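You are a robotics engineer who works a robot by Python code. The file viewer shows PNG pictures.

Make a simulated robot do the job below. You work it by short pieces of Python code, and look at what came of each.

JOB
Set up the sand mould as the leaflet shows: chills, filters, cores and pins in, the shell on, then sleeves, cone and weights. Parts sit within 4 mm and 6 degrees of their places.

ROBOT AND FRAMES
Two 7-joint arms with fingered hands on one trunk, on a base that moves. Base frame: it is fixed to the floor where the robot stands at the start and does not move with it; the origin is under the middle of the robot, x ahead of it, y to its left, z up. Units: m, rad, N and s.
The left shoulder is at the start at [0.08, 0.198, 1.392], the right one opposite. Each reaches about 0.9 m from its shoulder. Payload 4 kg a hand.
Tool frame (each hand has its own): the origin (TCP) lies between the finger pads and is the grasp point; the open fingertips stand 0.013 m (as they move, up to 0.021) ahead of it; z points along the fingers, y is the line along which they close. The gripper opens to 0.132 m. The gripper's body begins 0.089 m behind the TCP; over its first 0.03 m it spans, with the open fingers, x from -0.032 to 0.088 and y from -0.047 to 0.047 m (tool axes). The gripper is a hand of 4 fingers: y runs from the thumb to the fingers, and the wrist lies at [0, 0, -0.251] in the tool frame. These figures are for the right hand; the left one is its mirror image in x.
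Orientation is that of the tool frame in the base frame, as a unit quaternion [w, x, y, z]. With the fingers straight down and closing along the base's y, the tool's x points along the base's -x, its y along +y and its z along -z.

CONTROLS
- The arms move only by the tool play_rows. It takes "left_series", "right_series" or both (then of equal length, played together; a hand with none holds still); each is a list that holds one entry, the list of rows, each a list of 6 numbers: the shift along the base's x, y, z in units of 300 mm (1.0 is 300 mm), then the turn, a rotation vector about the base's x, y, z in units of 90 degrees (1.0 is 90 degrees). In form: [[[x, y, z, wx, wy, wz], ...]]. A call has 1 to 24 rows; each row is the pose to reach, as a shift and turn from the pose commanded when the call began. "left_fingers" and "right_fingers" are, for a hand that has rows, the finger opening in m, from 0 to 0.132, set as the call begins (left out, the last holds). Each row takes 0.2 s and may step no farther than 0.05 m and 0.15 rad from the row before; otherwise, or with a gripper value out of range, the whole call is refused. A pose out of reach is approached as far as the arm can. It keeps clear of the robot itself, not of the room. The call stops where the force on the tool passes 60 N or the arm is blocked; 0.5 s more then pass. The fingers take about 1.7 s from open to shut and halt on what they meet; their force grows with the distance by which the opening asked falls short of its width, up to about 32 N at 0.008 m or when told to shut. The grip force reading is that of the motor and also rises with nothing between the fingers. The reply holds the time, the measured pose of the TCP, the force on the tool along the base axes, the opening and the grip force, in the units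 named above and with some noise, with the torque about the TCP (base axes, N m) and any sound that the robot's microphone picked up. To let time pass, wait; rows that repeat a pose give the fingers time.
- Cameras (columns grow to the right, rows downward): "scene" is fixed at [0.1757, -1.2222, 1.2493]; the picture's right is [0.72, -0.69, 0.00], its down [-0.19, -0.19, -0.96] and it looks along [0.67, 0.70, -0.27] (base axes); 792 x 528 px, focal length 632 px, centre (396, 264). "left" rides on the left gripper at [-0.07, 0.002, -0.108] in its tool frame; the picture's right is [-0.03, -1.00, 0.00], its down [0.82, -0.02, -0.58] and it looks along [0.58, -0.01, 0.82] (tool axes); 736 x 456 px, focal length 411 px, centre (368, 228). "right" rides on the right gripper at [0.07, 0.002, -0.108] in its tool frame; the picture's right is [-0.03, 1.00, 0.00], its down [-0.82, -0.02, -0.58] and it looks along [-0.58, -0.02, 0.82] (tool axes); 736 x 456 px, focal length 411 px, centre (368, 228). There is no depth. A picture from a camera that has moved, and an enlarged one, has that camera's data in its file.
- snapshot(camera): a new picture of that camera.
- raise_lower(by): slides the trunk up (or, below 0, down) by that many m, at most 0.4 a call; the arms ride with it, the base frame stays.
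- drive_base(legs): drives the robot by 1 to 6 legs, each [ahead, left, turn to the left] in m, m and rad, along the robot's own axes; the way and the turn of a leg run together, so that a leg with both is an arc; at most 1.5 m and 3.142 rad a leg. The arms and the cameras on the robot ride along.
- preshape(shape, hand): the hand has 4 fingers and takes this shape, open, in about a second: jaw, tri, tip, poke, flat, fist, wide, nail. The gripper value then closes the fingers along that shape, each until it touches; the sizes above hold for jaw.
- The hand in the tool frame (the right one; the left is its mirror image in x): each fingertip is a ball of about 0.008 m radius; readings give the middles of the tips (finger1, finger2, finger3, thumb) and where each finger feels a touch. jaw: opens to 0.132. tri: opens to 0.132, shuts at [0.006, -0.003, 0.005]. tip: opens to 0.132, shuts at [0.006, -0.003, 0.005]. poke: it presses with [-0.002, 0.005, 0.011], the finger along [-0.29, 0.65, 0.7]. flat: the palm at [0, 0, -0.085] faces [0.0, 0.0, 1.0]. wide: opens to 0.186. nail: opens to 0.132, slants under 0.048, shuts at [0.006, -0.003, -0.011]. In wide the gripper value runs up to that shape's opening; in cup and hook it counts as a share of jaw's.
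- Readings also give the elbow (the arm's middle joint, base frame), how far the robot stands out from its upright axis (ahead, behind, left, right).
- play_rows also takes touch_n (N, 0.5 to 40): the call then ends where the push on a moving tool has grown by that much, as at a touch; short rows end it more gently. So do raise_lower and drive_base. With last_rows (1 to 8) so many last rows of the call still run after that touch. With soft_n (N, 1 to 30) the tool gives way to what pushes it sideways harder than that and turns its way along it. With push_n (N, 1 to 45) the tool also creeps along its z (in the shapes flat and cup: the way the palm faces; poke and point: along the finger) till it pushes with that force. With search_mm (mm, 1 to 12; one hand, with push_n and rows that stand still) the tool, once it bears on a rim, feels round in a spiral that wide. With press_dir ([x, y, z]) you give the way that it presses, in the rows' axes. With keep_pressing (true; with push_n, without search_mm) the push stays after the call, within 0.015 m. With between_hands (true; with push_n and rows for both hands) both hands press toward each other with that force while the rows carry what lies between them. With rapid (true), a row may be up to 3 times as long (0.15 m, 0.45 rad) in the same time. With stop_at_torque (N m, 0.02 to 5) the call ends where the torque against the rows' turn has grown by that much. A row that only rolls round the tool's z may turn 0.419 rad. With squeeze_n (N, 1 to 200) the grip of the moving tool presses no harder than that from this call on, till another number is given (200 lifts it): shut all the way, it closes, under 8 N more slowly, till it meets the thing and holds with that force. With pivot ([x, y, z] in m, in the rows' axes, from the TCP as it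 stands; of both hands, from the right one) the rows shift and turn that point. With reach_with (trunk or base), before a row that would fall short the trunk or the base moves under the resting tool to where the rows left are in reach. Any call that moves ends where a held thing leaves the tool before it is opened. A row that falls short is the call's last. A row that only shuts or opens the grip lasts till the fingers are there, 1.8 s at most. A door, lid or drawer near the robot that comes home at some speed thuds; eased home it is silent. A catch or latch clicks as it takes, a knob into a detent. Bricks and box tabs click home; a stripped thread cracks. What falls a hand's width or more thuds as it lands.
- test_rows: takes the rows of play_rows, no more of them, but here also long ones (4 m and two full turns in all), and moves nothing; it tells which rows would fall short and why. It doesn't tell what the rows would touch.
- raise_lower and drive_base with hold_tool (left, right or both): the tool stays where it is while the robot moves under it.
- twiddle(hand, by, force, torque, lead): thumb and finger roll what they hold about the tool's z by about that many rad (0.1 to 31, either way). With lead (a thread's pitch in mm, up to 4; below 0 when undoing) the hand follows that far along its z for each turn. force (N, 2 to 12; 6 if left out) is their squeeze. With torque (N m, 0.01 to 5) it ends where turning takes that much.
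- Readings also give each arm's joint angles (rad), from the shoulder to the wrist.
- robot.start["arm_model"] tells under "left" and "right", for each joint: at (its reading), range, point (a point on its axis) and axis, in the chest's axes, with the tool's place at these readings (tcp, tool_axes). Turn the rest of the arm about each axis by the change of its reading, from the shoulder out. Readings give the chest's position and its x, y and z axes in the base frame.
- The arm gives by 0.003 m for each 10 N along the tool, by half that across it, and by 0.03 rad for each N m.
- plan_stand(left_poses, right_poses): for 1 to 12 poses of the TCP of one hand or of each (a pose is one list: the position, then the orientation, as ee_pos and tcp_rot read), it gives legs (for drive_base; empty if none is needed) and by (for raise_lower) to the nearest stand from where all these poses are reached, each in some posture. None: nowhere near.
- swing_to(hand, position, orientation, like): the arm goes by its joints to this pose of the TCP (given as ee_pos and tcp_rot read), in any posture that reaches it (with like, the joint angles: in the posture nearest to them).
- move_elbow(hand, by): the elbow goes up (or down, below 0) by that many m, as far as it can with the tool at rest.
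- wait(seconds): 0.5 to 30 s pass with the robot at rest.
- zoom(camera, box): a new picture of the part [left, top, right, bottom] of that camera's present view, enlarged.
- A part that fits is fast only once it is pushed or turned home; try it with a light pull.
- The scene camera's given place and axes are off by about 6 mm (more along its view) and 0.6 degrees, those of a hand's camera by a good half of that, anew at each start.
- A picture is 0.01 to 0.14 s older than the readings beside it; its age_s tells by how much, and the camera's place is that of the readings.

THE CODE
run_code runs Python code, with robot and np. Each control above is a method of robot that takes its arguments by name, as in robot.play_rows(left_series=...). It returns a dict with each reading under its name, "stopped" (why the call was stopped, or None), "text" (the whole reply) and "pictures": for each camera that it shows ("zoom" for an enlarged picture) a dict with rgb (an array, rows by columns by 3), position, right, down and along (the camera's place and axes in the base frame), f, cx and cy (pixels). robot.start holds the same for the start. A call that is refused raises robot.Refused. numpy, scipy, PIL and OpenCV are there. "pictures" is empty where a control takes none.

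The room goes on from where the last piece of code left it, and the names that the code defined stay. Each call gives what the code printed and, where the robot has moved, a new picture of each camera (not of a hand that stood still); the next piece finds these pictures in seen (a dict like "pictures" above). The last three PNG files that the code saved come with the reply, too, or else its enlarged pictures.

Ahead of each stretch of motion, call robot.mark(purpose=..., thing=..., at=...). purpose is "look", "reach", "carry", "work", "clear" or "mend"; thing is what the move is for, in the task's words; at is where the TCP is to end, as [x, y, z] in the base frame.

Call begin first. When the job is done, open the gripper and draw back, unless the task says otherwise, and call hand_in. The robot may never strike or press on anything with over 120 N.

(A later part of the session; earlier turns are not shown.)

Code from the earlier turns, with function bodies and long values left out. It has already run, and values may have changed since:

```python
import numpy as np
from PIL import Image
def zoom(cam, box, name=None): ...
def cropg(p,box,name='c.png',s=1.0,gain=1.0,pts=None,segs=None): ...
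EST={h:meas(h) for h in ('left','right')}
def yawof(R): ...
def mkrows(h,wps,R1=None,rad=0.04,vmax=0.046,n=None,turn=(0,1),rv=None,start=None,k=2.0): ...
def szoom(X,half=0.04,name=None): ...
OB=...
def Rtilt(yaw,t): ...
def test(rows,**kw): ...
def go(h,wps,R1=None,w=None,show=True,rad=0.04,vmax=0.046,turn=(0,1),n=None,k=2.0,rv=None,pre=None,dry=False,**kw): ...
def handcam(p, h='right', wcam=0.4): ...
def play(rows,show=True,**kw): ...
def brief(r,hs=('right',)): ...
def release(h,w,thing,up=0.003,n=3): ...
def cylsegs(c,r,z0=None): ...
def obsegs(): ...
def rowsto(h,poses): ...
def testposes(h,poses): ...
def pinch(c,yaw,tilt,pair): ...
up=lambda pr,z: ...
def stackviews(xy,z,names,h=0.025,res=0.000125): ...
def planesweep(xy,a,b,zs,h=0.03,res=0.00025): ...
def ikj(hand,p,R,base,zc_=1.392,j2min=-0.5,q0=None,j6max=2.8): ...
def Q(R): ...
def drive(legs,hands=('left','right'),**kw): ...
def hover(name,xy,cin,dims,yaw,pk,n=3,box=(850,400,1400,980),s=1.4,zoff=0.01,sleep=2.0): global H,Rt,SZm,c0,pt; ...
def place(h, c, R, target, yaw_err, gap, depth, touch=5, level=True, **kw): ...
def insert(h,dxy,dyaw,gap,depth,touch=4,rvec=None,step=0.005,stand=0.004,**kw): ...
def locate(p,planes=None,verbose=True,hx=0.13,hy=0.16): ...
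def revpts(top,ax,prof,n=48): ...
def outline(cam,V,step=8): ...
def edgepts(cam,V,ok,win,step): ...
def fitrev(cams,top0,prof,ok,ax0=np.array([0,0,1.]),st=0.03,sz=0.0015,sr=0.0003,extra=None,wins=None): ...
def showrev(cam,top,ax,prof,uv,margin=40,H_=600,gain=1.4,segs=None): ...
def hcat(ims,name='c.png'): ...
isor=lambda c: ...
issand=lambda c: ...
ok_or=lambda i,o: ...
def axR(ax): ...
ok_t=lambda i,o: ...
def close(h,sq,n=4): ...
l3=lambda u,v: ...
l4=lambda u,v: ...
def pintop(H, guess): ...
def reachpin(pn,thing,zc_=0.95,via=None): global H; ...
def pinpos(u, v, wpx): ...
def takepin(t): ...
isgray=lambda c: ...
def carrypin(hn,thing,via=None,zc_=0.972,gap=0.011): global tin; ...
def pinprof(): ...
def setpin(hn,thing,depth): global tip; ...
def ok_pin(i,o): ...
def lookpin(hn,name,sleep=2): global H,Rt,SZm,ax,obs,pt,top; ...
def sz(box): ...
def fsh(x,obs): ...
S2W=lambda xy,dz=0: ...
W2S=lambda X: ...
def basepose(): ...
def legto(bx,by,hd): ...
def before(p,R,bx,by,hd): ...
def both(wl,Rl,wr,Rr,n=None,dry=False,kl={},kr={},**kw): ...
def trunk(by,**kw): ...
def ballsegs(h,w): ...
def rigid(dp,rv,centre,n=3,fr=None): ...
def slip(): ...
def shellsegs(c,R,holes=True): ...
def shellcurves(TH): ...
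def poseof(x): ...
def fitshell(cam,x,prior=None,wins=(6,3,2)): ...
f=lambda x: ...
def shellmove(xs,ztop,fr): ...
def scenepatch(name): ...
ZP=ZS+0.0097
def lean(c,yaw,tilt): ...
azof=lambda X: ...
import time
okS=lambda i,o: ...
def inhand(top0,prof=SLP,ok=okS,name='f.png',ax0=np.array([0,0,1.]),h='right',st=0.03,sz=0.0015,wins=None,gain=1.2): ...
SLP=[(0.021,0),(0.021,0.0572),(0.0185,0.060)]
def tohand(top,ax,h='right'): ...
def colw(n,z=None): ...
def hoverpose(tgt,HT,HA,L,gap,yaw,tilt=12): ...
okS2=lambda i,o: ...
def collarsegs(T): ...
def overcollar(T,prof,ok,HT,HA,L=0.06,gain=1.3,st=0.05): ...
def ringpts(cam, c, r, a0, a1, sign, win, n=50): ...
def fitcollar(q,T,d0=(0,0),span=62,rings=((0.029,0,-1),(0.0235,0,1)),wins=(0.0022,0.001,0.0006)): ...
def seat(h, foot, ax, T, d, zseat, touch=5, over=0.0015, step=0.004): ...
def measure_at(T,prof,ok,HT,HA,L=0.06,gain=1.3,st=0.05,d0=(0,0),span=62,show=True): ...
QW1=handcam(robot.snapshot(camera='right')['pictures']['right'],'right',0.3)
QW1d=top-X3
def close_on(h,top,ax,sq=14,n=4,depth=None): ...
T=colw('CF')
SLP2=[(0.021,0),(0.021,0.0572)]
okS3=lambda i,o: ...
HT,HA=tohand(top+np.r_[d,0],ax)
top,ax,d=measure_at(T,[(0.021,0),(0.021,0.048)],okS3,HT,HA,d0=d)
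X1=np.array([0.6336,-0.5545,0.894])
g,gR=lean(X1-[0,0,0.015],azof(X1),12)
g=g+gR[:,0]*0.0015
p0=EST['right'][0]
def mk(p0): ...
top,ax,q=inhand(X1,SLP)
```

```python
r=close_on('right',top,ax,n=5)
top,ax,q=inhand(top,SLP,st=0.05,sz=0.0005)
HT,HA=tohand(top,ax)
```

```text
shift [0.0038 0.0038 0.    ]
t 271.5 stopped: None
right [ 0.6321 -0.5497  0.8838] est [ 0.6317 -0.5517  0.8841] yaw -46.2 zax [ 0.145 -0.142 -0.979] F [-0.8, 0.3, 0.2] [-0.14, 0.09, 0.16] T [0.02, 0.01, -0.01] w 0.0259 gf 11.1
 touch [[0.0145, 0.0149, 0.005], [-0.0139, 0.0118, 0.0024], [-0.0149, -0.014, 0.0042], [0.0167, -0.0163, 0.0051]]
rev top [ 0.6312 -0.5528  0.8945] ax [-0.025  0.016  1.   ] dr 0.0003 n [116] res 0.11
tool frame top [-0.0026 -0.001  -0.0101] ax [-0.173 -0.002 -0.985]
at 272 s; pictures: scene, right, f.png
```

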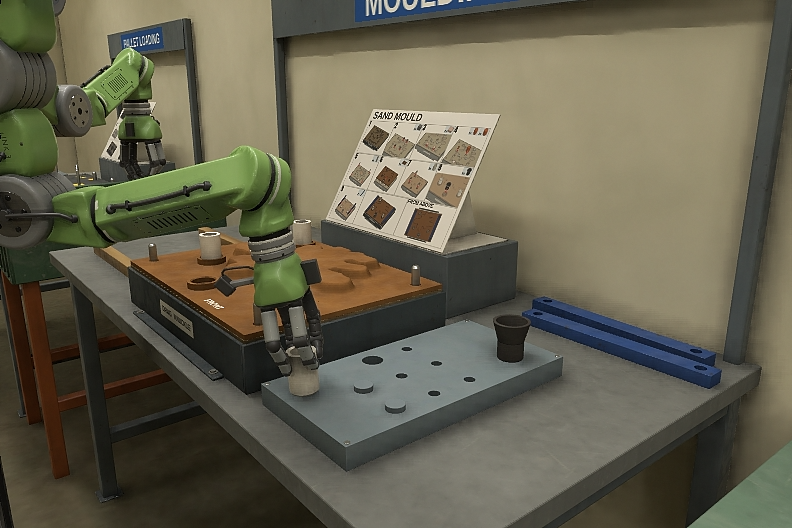

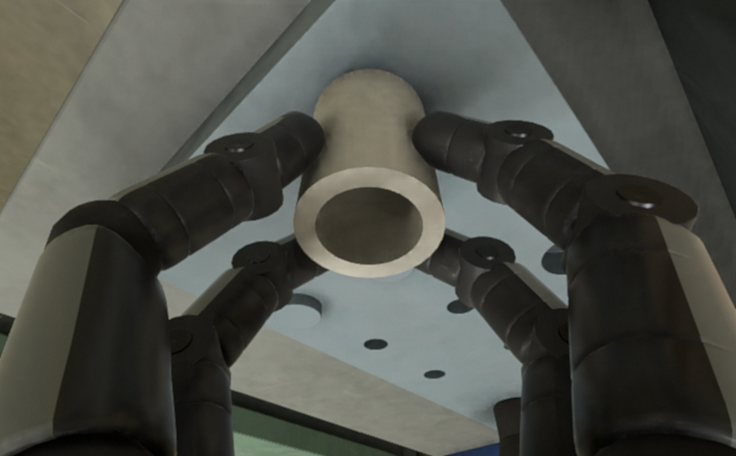

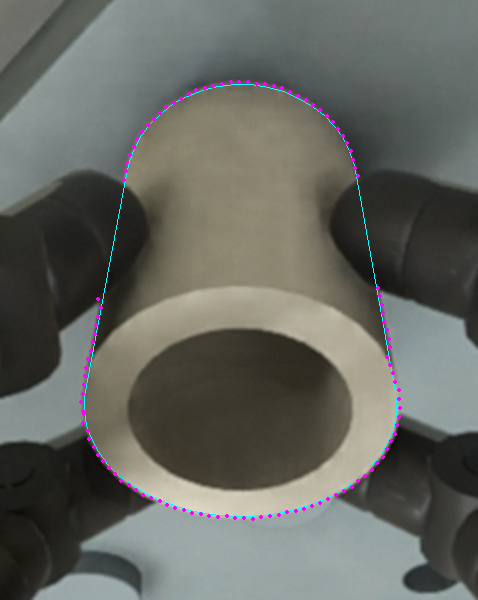

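```python
T=colw('CR'); hp,hR=hoverpose(T+[0.0,0.001,0],HT,HA,0.06,0.011,azof(T)); print(T,hp,yawof(hR),hR[:,2])
p0=EST['right'][0]
wps=[p0+[0.004,-0.002,0.112],np.array([0.715,-0.46,1.0]),hp+[-0.002,-0.015,0.028],hp]
robot.mark(purpose='carry',thing='third sleeve',at=(hp-[0,0,0.023]).tolist())
r=go('right',wps,hR,rad=0.06,turn=(0.15,0.92))
time.sleep(1.8)
top,ax,d=measure_at(T,SLP2,okS3,HT,HA,d0=(0.0005,0.001))
```

```text
[ 0.7436 -0.3362  0.9071] [ 0.7428 -0.3342  0.9678] -0.6720074470724835 [ 0.1732 -0.0043 -0.9849]
t 274.0 stopped: None
right [ 0.7455 -0.3291  0.9672] est [ 0.7455 -0.3291  0.9672] yaw -0.7 zax [ 0.183 -0.007 -0.983] F [0.5, -0.1, 0.0]  T [-0.03, 0.05, 0.03] w 0.0253 gf 13.7
 touch [[0.0144, 0.0137, 0.0045], [-0.0142, 0.0114, 0.0032], [-0.0155, -0.014, 0.0045], [0.016, -0.0158, 0.0055]]
collar seen at offset [0.0012 0.0036] n [50, 50] res 0.26
rev top [ 0.7431 -0.3338  0.9791] ax [-0.055  0.003  0.998] dr 0.0001 n [108, 142] res 0.29
foot minus target [0.0028 0.0022 0.012 ] foot over plate 0.024 tilt 3.1
at 274 s; pictures: scene, right, f.png
```

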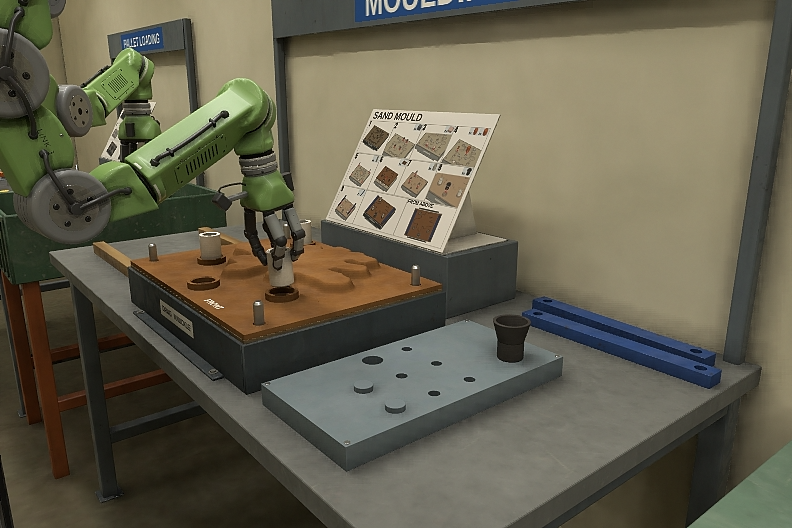

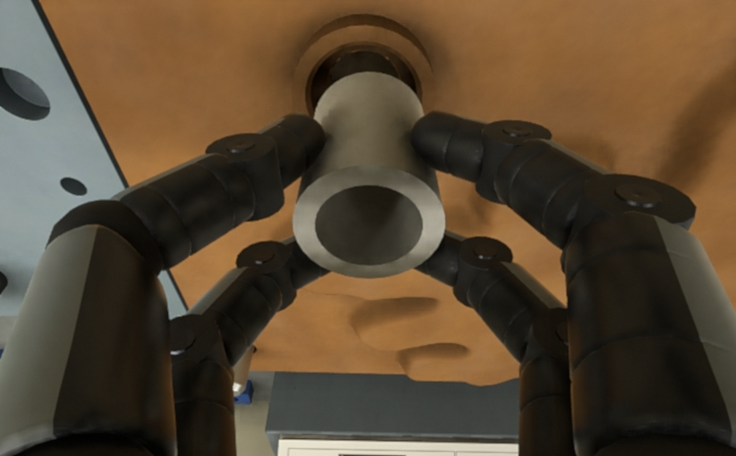

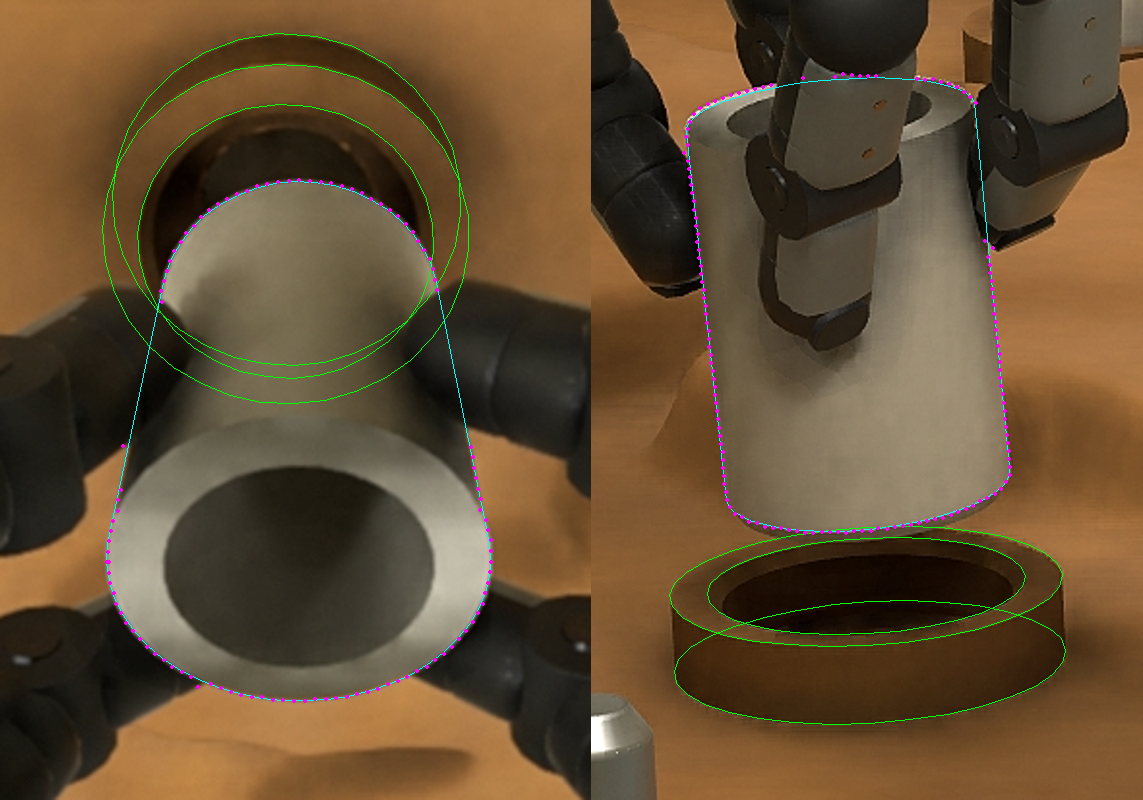

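```python
HT,HA=tohand(top+np.r_[d,0],ax)
r=seat('right',top-ax*0.06+[-0.0002,0,0],ax,T,d,ZP,touch=6,over=0.001)
top,ax,d=measure_at(T,[(0.021,0),(0.021,0.048)],okS3,HT,HA,d0=d)
```

```text
t 275.7 stopped: None
right [ 0.7461 -0.3335  0.9427] est [ 0.7457 -0.3321  0.9424] yaw -0.7 zax [ 0.128 -0.003 -0.992] F [-0.4, 0.9, 1.5]  T [-0.01, 0.02, 0.01] w 0.0253 gf 13.8
 touch [[0.0152, 0.0149, 0.0055], [-0.014, 0.0119, 0.0037], [-0.0146, -0.0132, 0.0041], [0.0156, -0.0161, 0.005]]
rows 6 went down 0.0249 of 0.025
collar seen at offset [0.0008 0.0032] n [45, 50] res 0.25
rev top [ 0.7439 -0.3369  0.9545] ax [-0.016 -0.022  1.   ] dr -0.0 n [96, 133] res 0.29
foot minus target [ 0.0014  0.0006 -0.0127] foot over plate -0.0007 tilt 1.6
at 276 s; pictures: scene, right, f.png
```

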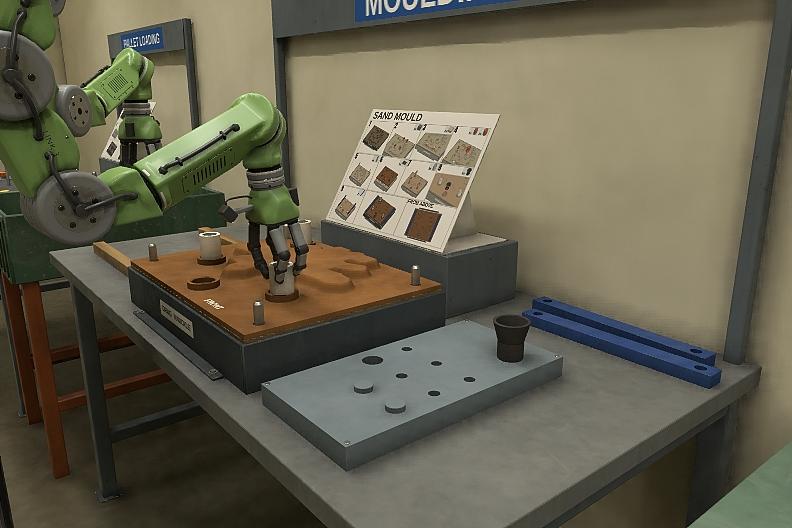

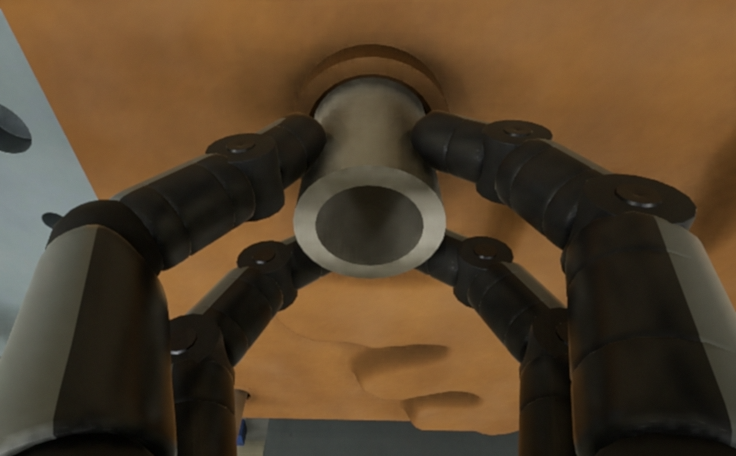

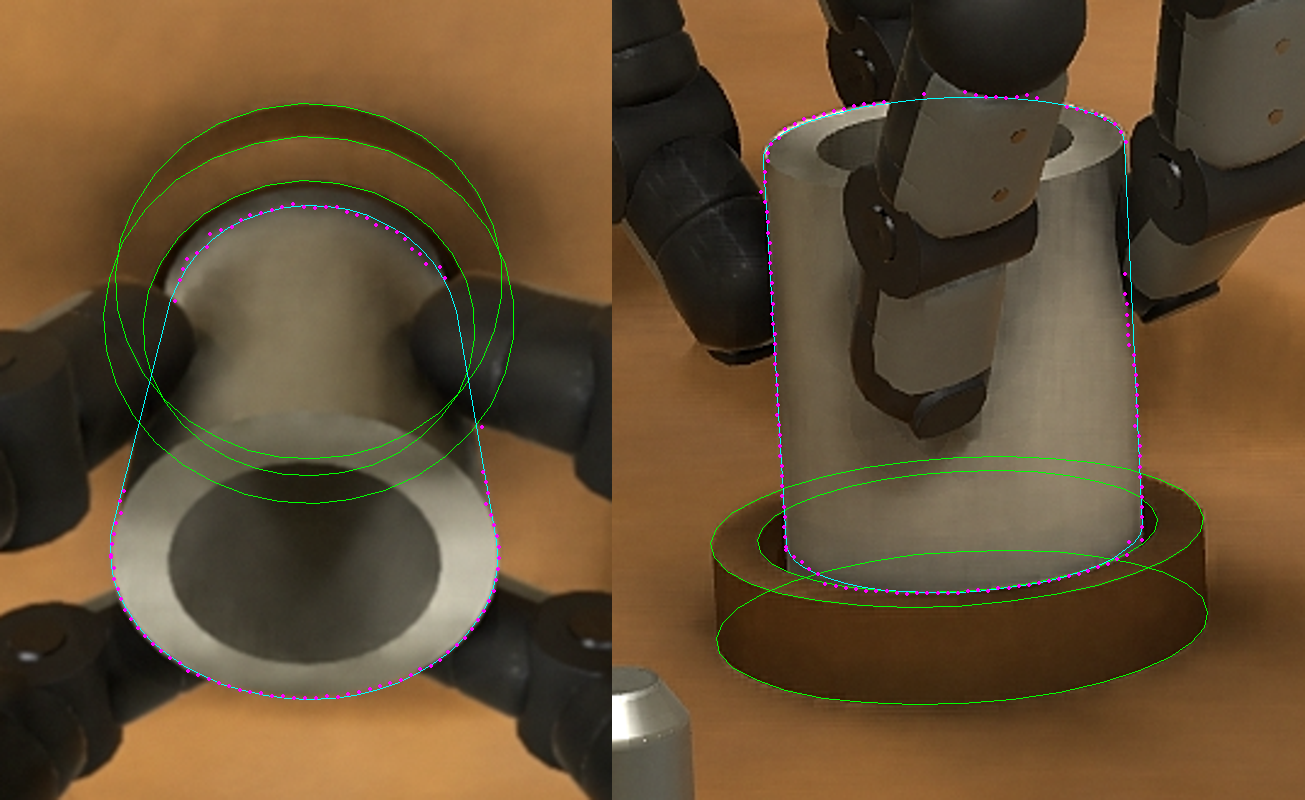

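```python
Xc=OB['cone'][1].copy()
s=szoom(Xc-[0,0,0.03],0.045)
def conesegs(top,ax=np.array([0,0,1.]),prof=None):
    S=[]
    for r_,dp in prof or CP:
        V=revpts(top,ax,[(r_,dp)]); S.append(np.vstack([V,V[:1]]))
    return S
okC=lambda i,o: o.sum()-i.sum()>20 or (o[2]-o[0])-(i[2]-i[0])>15
CP=[(0.0295,0.0),(0.021,0.034),(0.021,0.0572)]
tc,ac,oc=fitrev([s],Xc*[1,1,0]+[0,0,0.8938],[(0.0295,0.0),(0.021,0.0572)],okC,st=0.002,sz=0.0001,wins=(0.004,0.001,0.0006))
im=cropg(s,[200,0,600,528],'f.png',2.5,2.0,segs=conesegs(tc))
```

```text
rev top [ 0.9427 -0.68    0.8938] ax [-0.     0.002  1.   ] dr -0.0006 n [79] res 0.36
at 276 s; pictures: f.png
```

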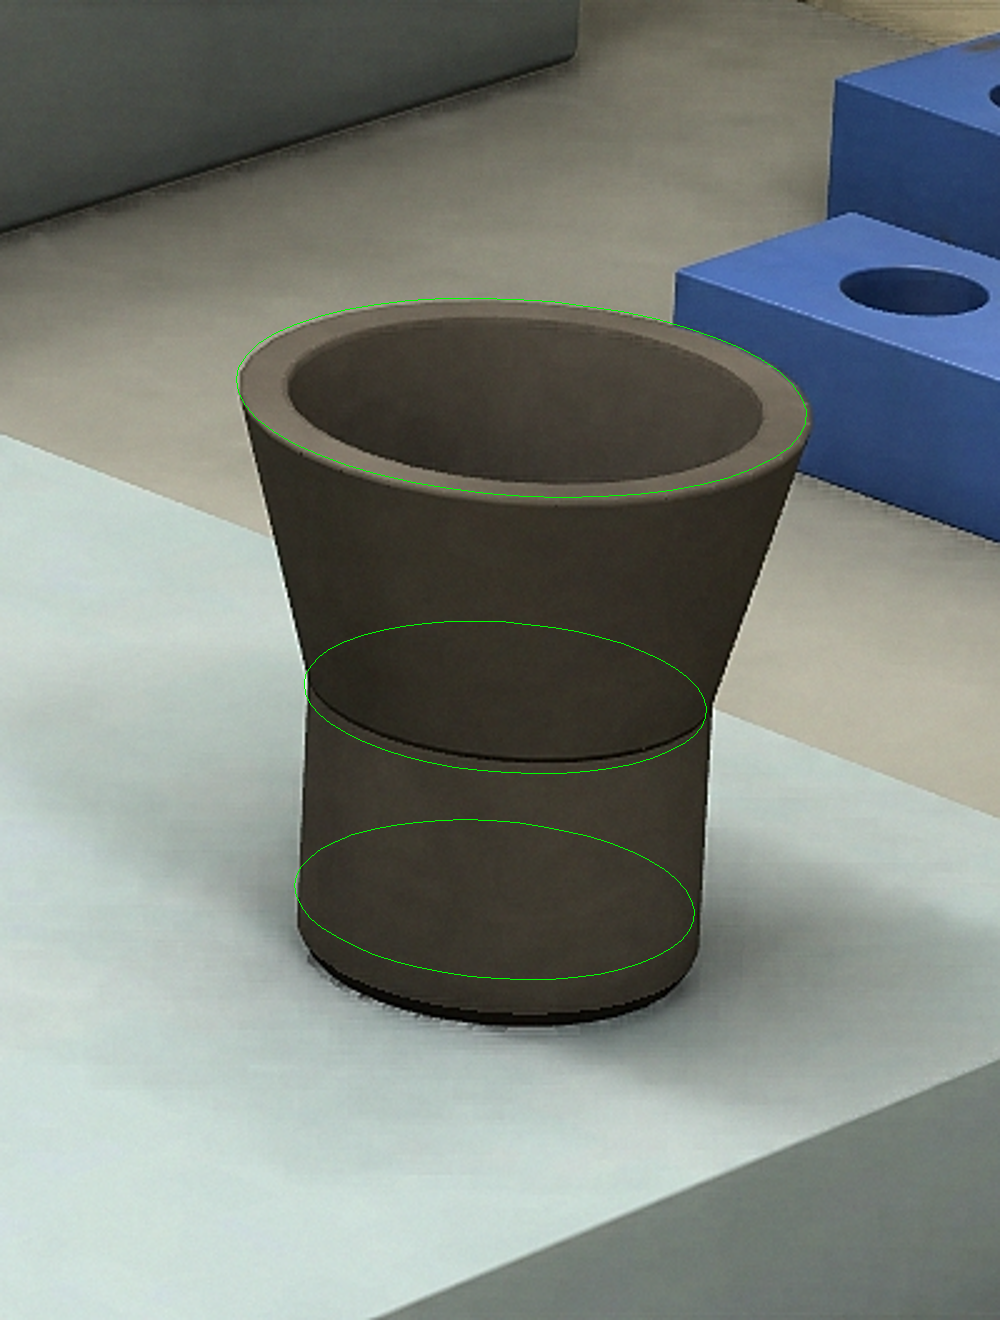

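```python
CP=[(0.0292,0.0006),(0.0208,0.0325),(0.0208,0.0612),(0.0183,0.064)]
okC=lambda i,o: o.sum()-i.sum()>20 or (o[2]-o[0])-(i[2]-i[0])>15
tc,ac,oc=fitrev([s],np.array([0.9345,-0.686,0.8338+0.064]),[CP[0],CP[2],CP[3]],okC,st=0.002,sz=0.0001,wins=(0.004,0.001,0.0006))
im=cropg(s,[200,0,600,528],None,1.7,2.0,segs=conesegs(tc))
qq=dict(QW1); qq['position']=QW1['position']-np.r_[QW1d[:2],0]*0.5
im2=cropg(qq,[0,90,200,354],None,3.4,3.0,segs=conesegs(tc))
a,b=np.array(im),np.array(im2); H=min(a.shape[0],b.shape[0]); Image.fromarray(np.hstack([a[:H],b[:H]])).save('f.png')
```

```text
rev top [ 0.9353 -0.6856  0.8978] ax [0.    0.001 1.   ] dr -0.0005 n [105] res 0.19
at 276 s; pictures: f.png
```

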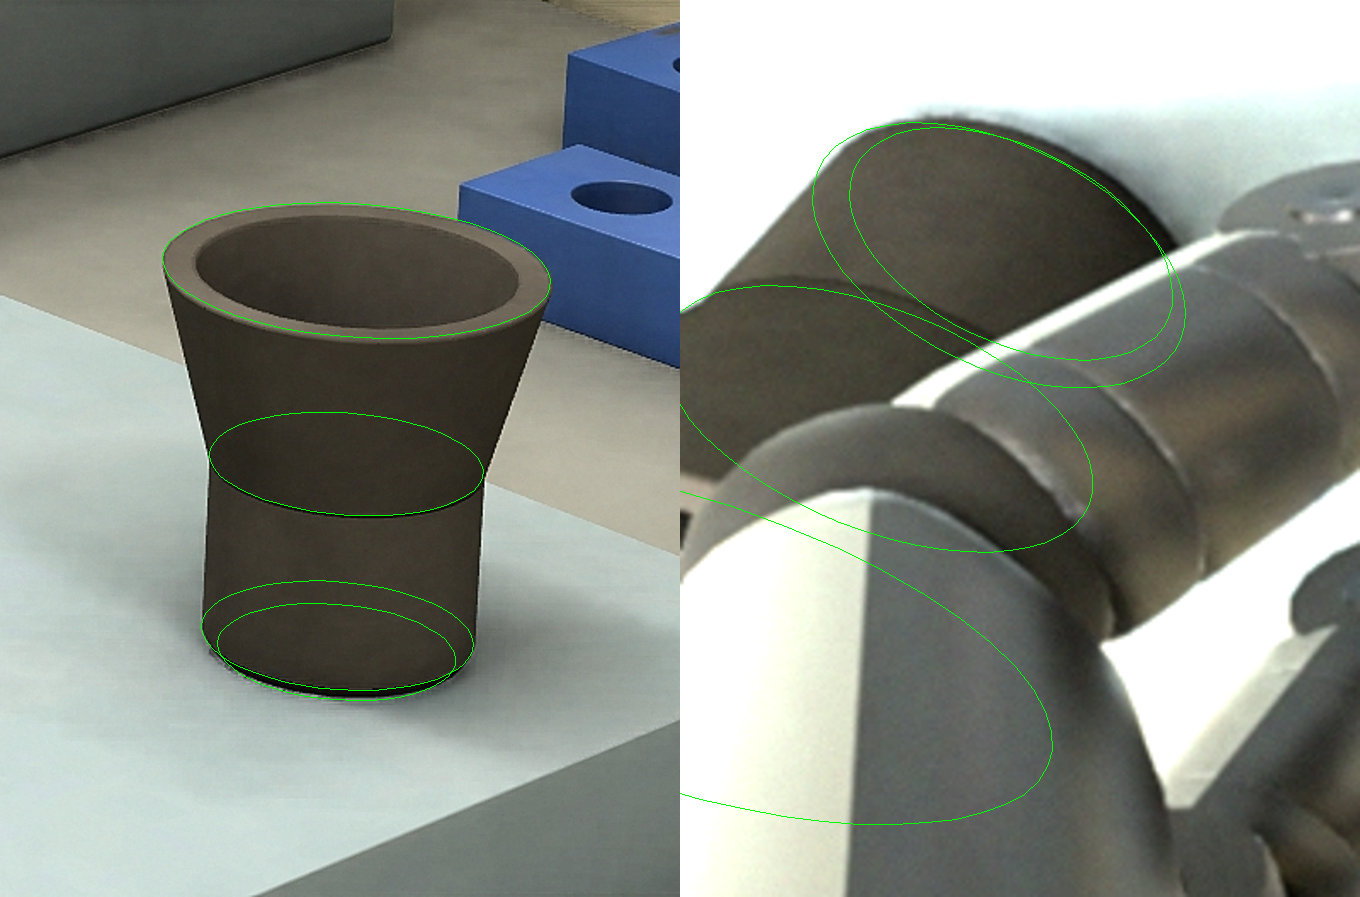

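```python
Xc=np.array([0.935,-0.684,0.8978])
g,gR=lean(Xc-[0,0,0.016],azof(Xc),12); g=g+gR[:,0]*0.001; print(g,azof(Xc))
g=g+np.array([0.001,0.002,0.0])   # the estimate reads a little to the left
def mk(p0): return [p0+[0,0,0.062],g+[-0.02,0.03,0.115],g+[0,0,0.05],g]
p0=EST['right'][0]
rows=mkrows('right',mk(p0),gR,rad=0.05,turn=(0.1,0.85)); ok=test({'right':rows}); print(ok,len(rows))
if ok:
    r=release('right',0.054,'third sleeve',up=0.002,n=2)
    robot.mark(purpose='reach',thing='cone',at=g.tolist())
    r=go('right',mk(EST['right'][0]),gR,rad=0.05,turn=(0.1,0.85),w=0.076)
    time.sleep(1.0)
    top,ax,q=inhand(Xc,[CP[0],CP[2]],ok=okC,st=0.01,gain=2.0)
```

```text
[ 0.9333 -0.6829  0.8865] -34.44090089301623
True 13
t 280.3 stopped: None
right [ 0.9355 -0.6825  0.8837] est [ 0.9347 -0.6814  0.8856] yaw -34.4 zax [ 0.173 -0.114 -0.978] F [-0.6, 0.2, 0.1]  T [-0.01, 0.01, 0.03] w 0.0744 gf 0.1
rev top [ 0.9346 -0.6825  0.9003] ax [-0.     0.002  1.   ] dr 0.0001 n [130] res 0.08
tool frame top [-0.0036 -0.0009 -0.0142] ax [-0.206  0.003 -0.978]
at 280 s; pictures: scene, right, f.png
```

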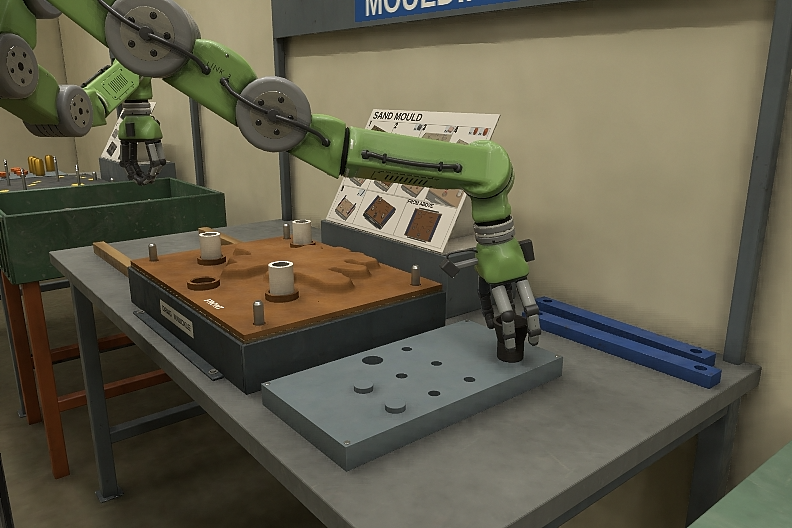

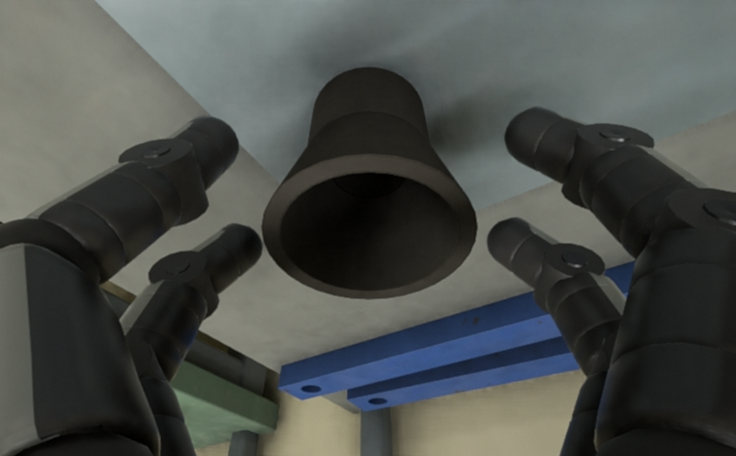

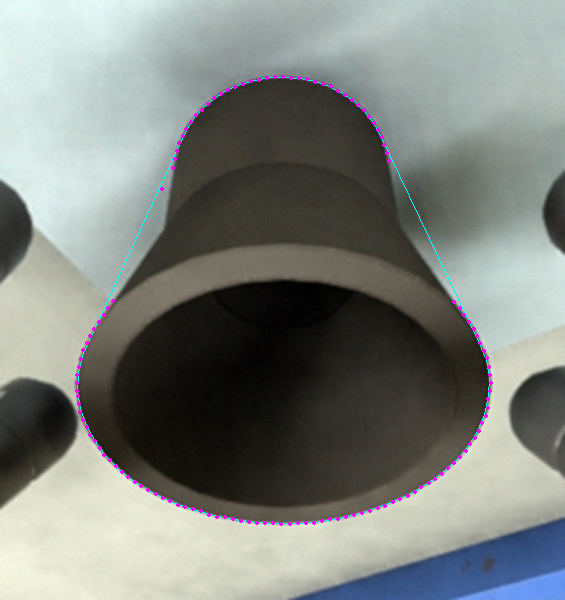

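```python
QW2=handcam(robot.snapshot(camera='right')['pictures']['right'],'right',0.3); QW2d=top-Xc
pz=zoom('right',[260,330,440,441]); QW2z=handcam(pz,'right',0.3); QW2z.update({k:QW2[k] for k in ('position','right','down','along')})
r=close_on('right',top,ax,n=5)
top,ax,q=inhand(top,[CP[0],CP[2]],ok=okC,st=0.05,sz=0.001,gain=2.0)
HT,HA=tohand(top,ax)
```

```text
shift [-0.002   0.0002  0.    ]
t 282.5 stopped: None
right [ 0.9345 -0.6814  0.8837] est [ 0.9332 -0.6812  0.8851] yaw -34.4 zax [ 0.173 -0.114 -0.978] F [-0.2, -0.8, 0.5] [-0.16, 0.01, 0.22] T [0.01, 0.0, 0.01] w 0.0328 gf 9.1
 touch [[0.0127, 0.0155, 0.0037], [-0.0163, 0.0223, 0.0032], [-0.0175, -0.0231, 0.0028], [0.0142, -0.017, 0.0049]]
rev top [ 0.937  -0.6838  0.8983] ax [0.002 0.    1.   ] dr -0.0001 n [103] res 0.07
tool frame top [-0.0072  0.0001 -0.012 ] ax [-0.209  0.004 -0.978]
at 283 s; pictures: scene, right, f.png
```

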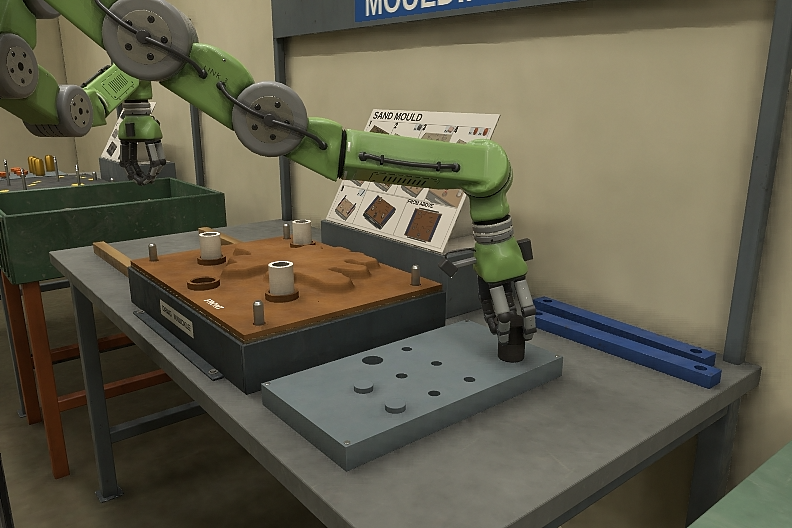

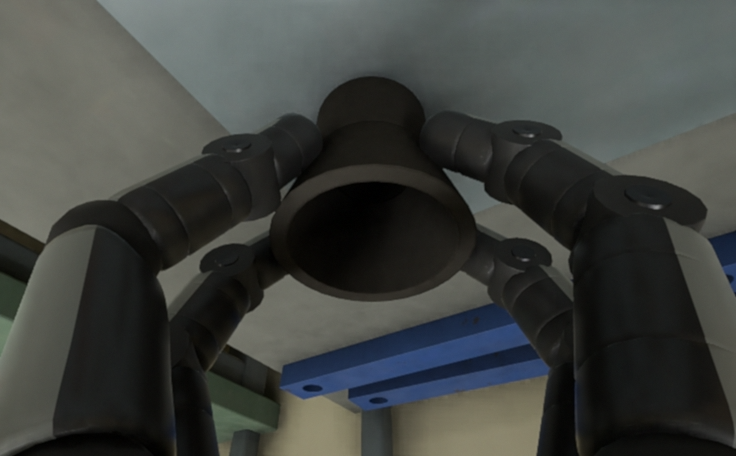

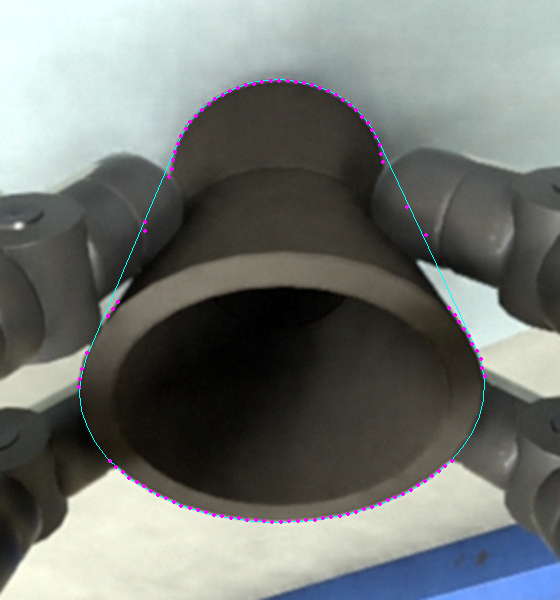

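```python
LC=0.064
T=colw('CS'); hp,hR=hoverpose(T+[-0.0012,0.001,0],HT,HA,LC,0.011,azof(T)); print(T,hp,yawof(hR),hR[:,2])
p0=EST['right'][0]
wps=[p0+[-0.006,0.004,0.11],np.array([0.85,-0.42,1.02]),np.array([0.785,-0.235,1.02]),hp+[0.012,-0.005,0.036],hp]
rows=mkrows('right',wps,hR,rad=0.07,turn=(0.1,0.92)); ok=test({'right':rows}); print(ok,len(rows))
if ok:
    robot.mark(purpose='carry',thing='cone',at=(hp-[0,0,0.023]).tolist())
    r=play({'right':rows})
    time.sleep(1.8)
    okC2=lambda i,o: o.sum()-i.sum()>15 or (o[0]-o[2])-(i[0]-i[2])>12
    top,ax,d=measure_at(T,[CP[0],CP[2]],okC2,HT,HA,L=LC,d0=(0.0005,0.002),gain=2.0)
```

```text
[ 0.6761 -0.1802  0.9071] [ 0.671  -0.1815  0.9689] 30.96072663109817 [ 0.1768  0.111  -0.978 ]
True 17
t 287.1 stopped: None
right [ 0.6679 -0.183   0.972 ] est [ 0.6679 -0.183   0.972 ] yaw 30.9 zax [ 0.176  0.109 -0.978] F [-1.0, -0.3, -1.0]  T [0.02, -0.01, -0.02] w 0.0303 gf 14.3
 touch [[0.014, 0.0133, 0.0029], [-0.0168, 0.0221, 0.0032], [-0.0167, -0.0222, 0.0028], [0.0135, -0.0128, 0.0031]]
collar seen at offset [0.     0.0025] n [50, 50] res 0.16
rev top [ 0.6729 -0.1842  0.9871] ax [-0.006 -0.029  1.   ] dr 0.0004 n [78, 90] res 0.28
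foot minus target [-0.0028 -0.0022  0.016 ] foot over plate 0.028 tilt 1.7
at 287 s; pictures: scene, right, f.png
```

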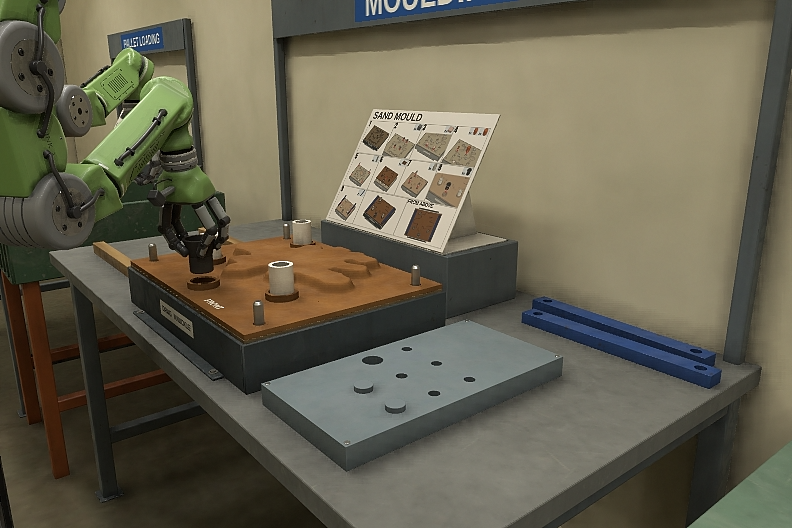

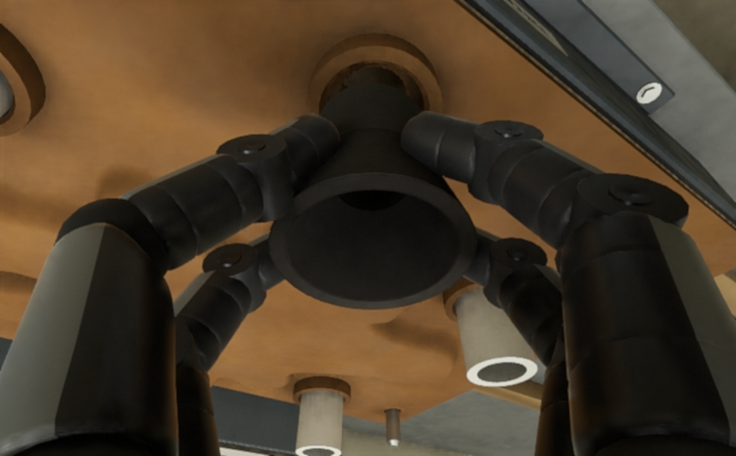

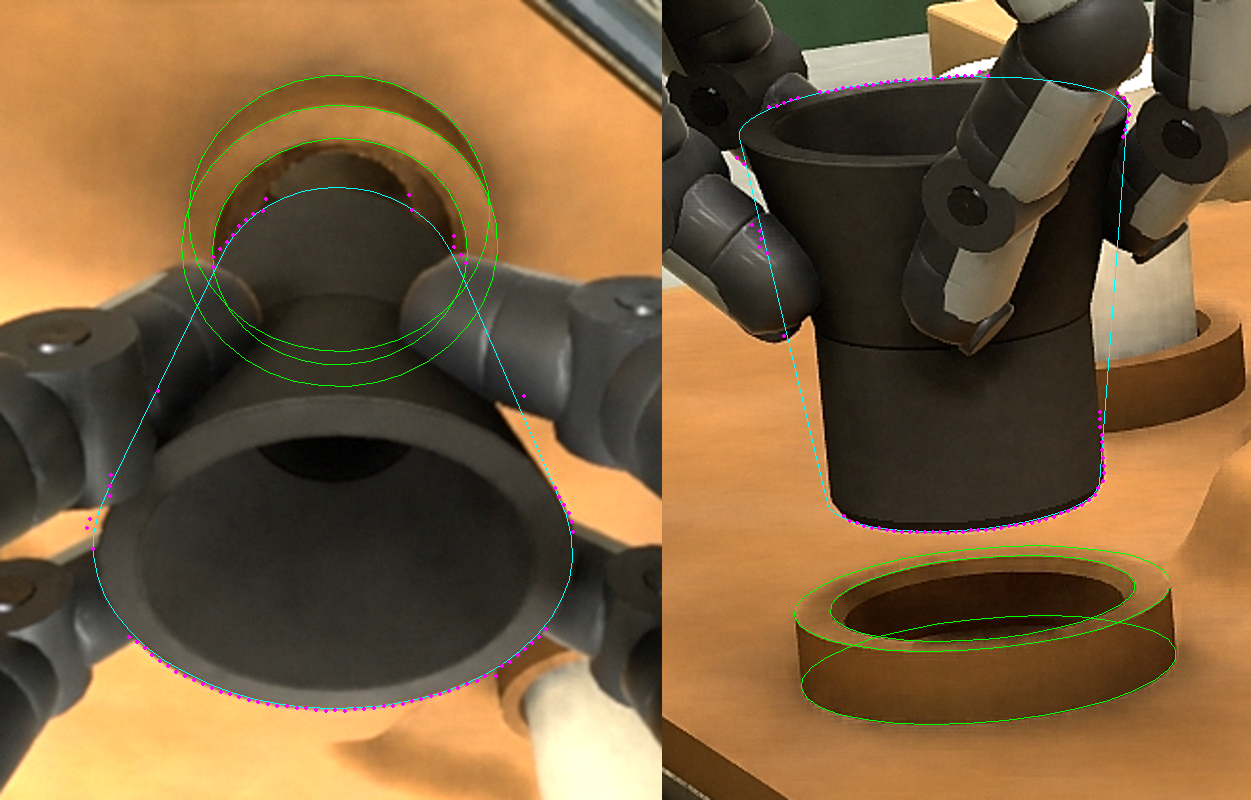

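```python
def conefit(T,top,ax,d,prof,gain=2.5):
    p=robot.snapshot(camera='right')['pictures']['right']; q=handcam(p,'right',0.3); s=szoom(T+[0,0,0.035],0.055)
    q['position']=q['position']-np.r_[d,0]
    acc=np.mean([robot.snapshot(camera='right')['pictures']['right']['rgb'].astype(np.float32) for i in range(4)],0)
    q['rgb']=np.clip(acc*2.0,0,255).astype(np.uint8); s['rgb']=np.clip(s['rgb']*2.0,0,255).astype(np.uint8)
    okk=lambda i,o: o.sum()-i.sum()>30 or (o[0]-o[2])-(i[0]-i[2])>5
    top,ax,obs=fitrev([q,s],top,prof,okk,ax0=ax,st=0.05,sz=0.002,wins=(0.002,0.001,0.0007))
    ims=[showrev(c,top,ax,prof,o[1],segs=collarsegs(T)+conesegs(top,ax,CP[1:2]),H_=1000,gain=gain/2) for c,o in zip((q,s),obs)]
    Image.fromarray(np.hstack([i[:min(j.shape[0] for j in ims)] for i in ims])).save('f.png')
    print('foot minus target',top-ax*LC-T,'foot over plate',round((top-ax*LC)[2]-ZP,4),'tilt',np.degrees(np.arccos(ax[2])).round(1)); return top,ax
top,ax=conefit(T,top,ax,d,[CP[0],CP[2],(0.0188,0.0634)],gain=3.0)
```

```text
rev top [ 0.6731 -0.1834  0.988 ] ax [0.    0.003 1.   ] dr -0.0004 n [100, 98] res 0.32
foot minus target [-0.003  -0.0034  0.0168] foot over plate 0.0288 tilt 0.2
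at 287 s; pictures: f.png
```

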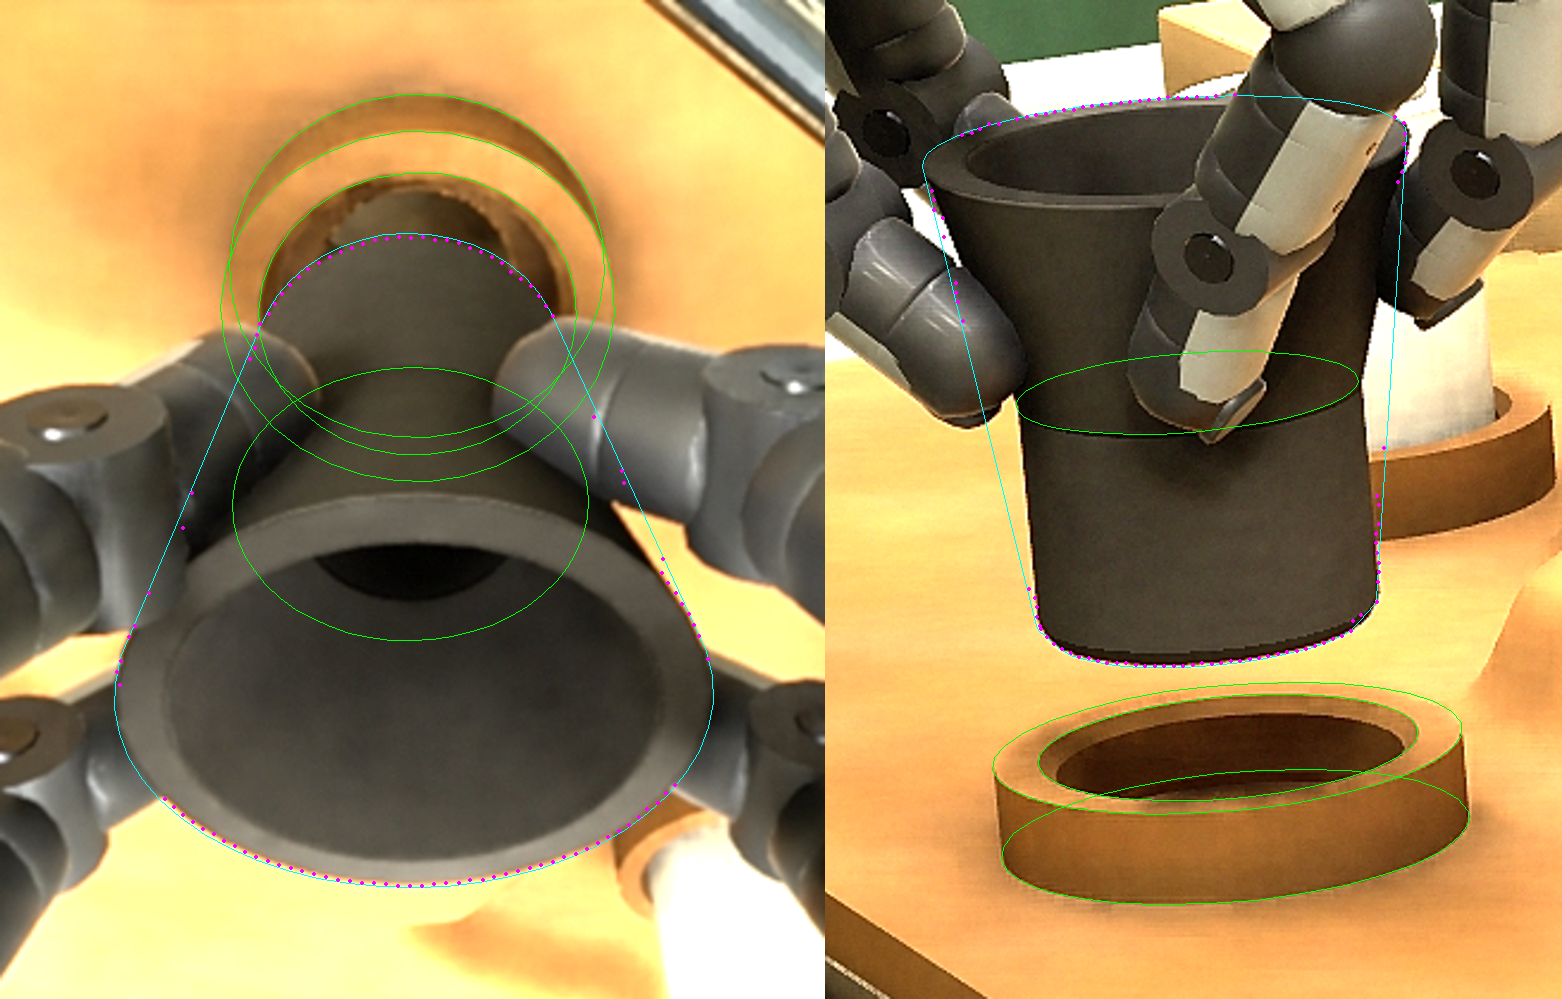

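```python
HT,HA=tohand(top+np.r_[d,0],ax)
foot=T+np.array([-0.0027,-0.0029,0.0168])
r=seat('right',foot,np.array([0,-0.005,1.0]),T,d,ZP,touch=6,over=0.0012)
pe,Re=EST['right']
p=robot.snapshot(camera='right')['pictures']['right']; q=handcam(p,'right',0.3)
d,ob=fitcollar(q,T,d,wins=(0.0028,0.0012,0.001))
top,ax=conefit(T,pe+Re@HT-np.r_[d,0],Re@HA,d,[CP[0],(0.0208,0.052)],gain=3.0)
```

```text
t 288.9 stopped: None
right [ 0.6738 -0.1801  0.9426] est [ 0.6716 -0.1799  0.9422] yaw 30.9 zax [ 0.177  0.107 -0.978] F [-0.5, -1.3, 3.1]  T [-0.08, 0.01, 0.02] w 0.0303 gf 14.1
 touch [[0.0136, 0.0126, 0.0028], [-0.0168, 0.02, 0.0028], [-0.0171, -0.0233, 0.0036], [0.0141, -0.0138, 0.0032]]
rows 6 went down 0.0298 of 0.03
collar seen at offset [0.0004 0.0029] n [33, 37] res 0.42
rev top [ 0.6763 -0.1806  0.9581] ax [0.006 0.005 1.   ] dr 0.0 n [79, 95] res 0.32
foot minus target [-0.0001 -0.0008 -0.013 ] foot over plate -0.001 tilt 0.5
at 289 s; pictures: scene, right, f.png
```

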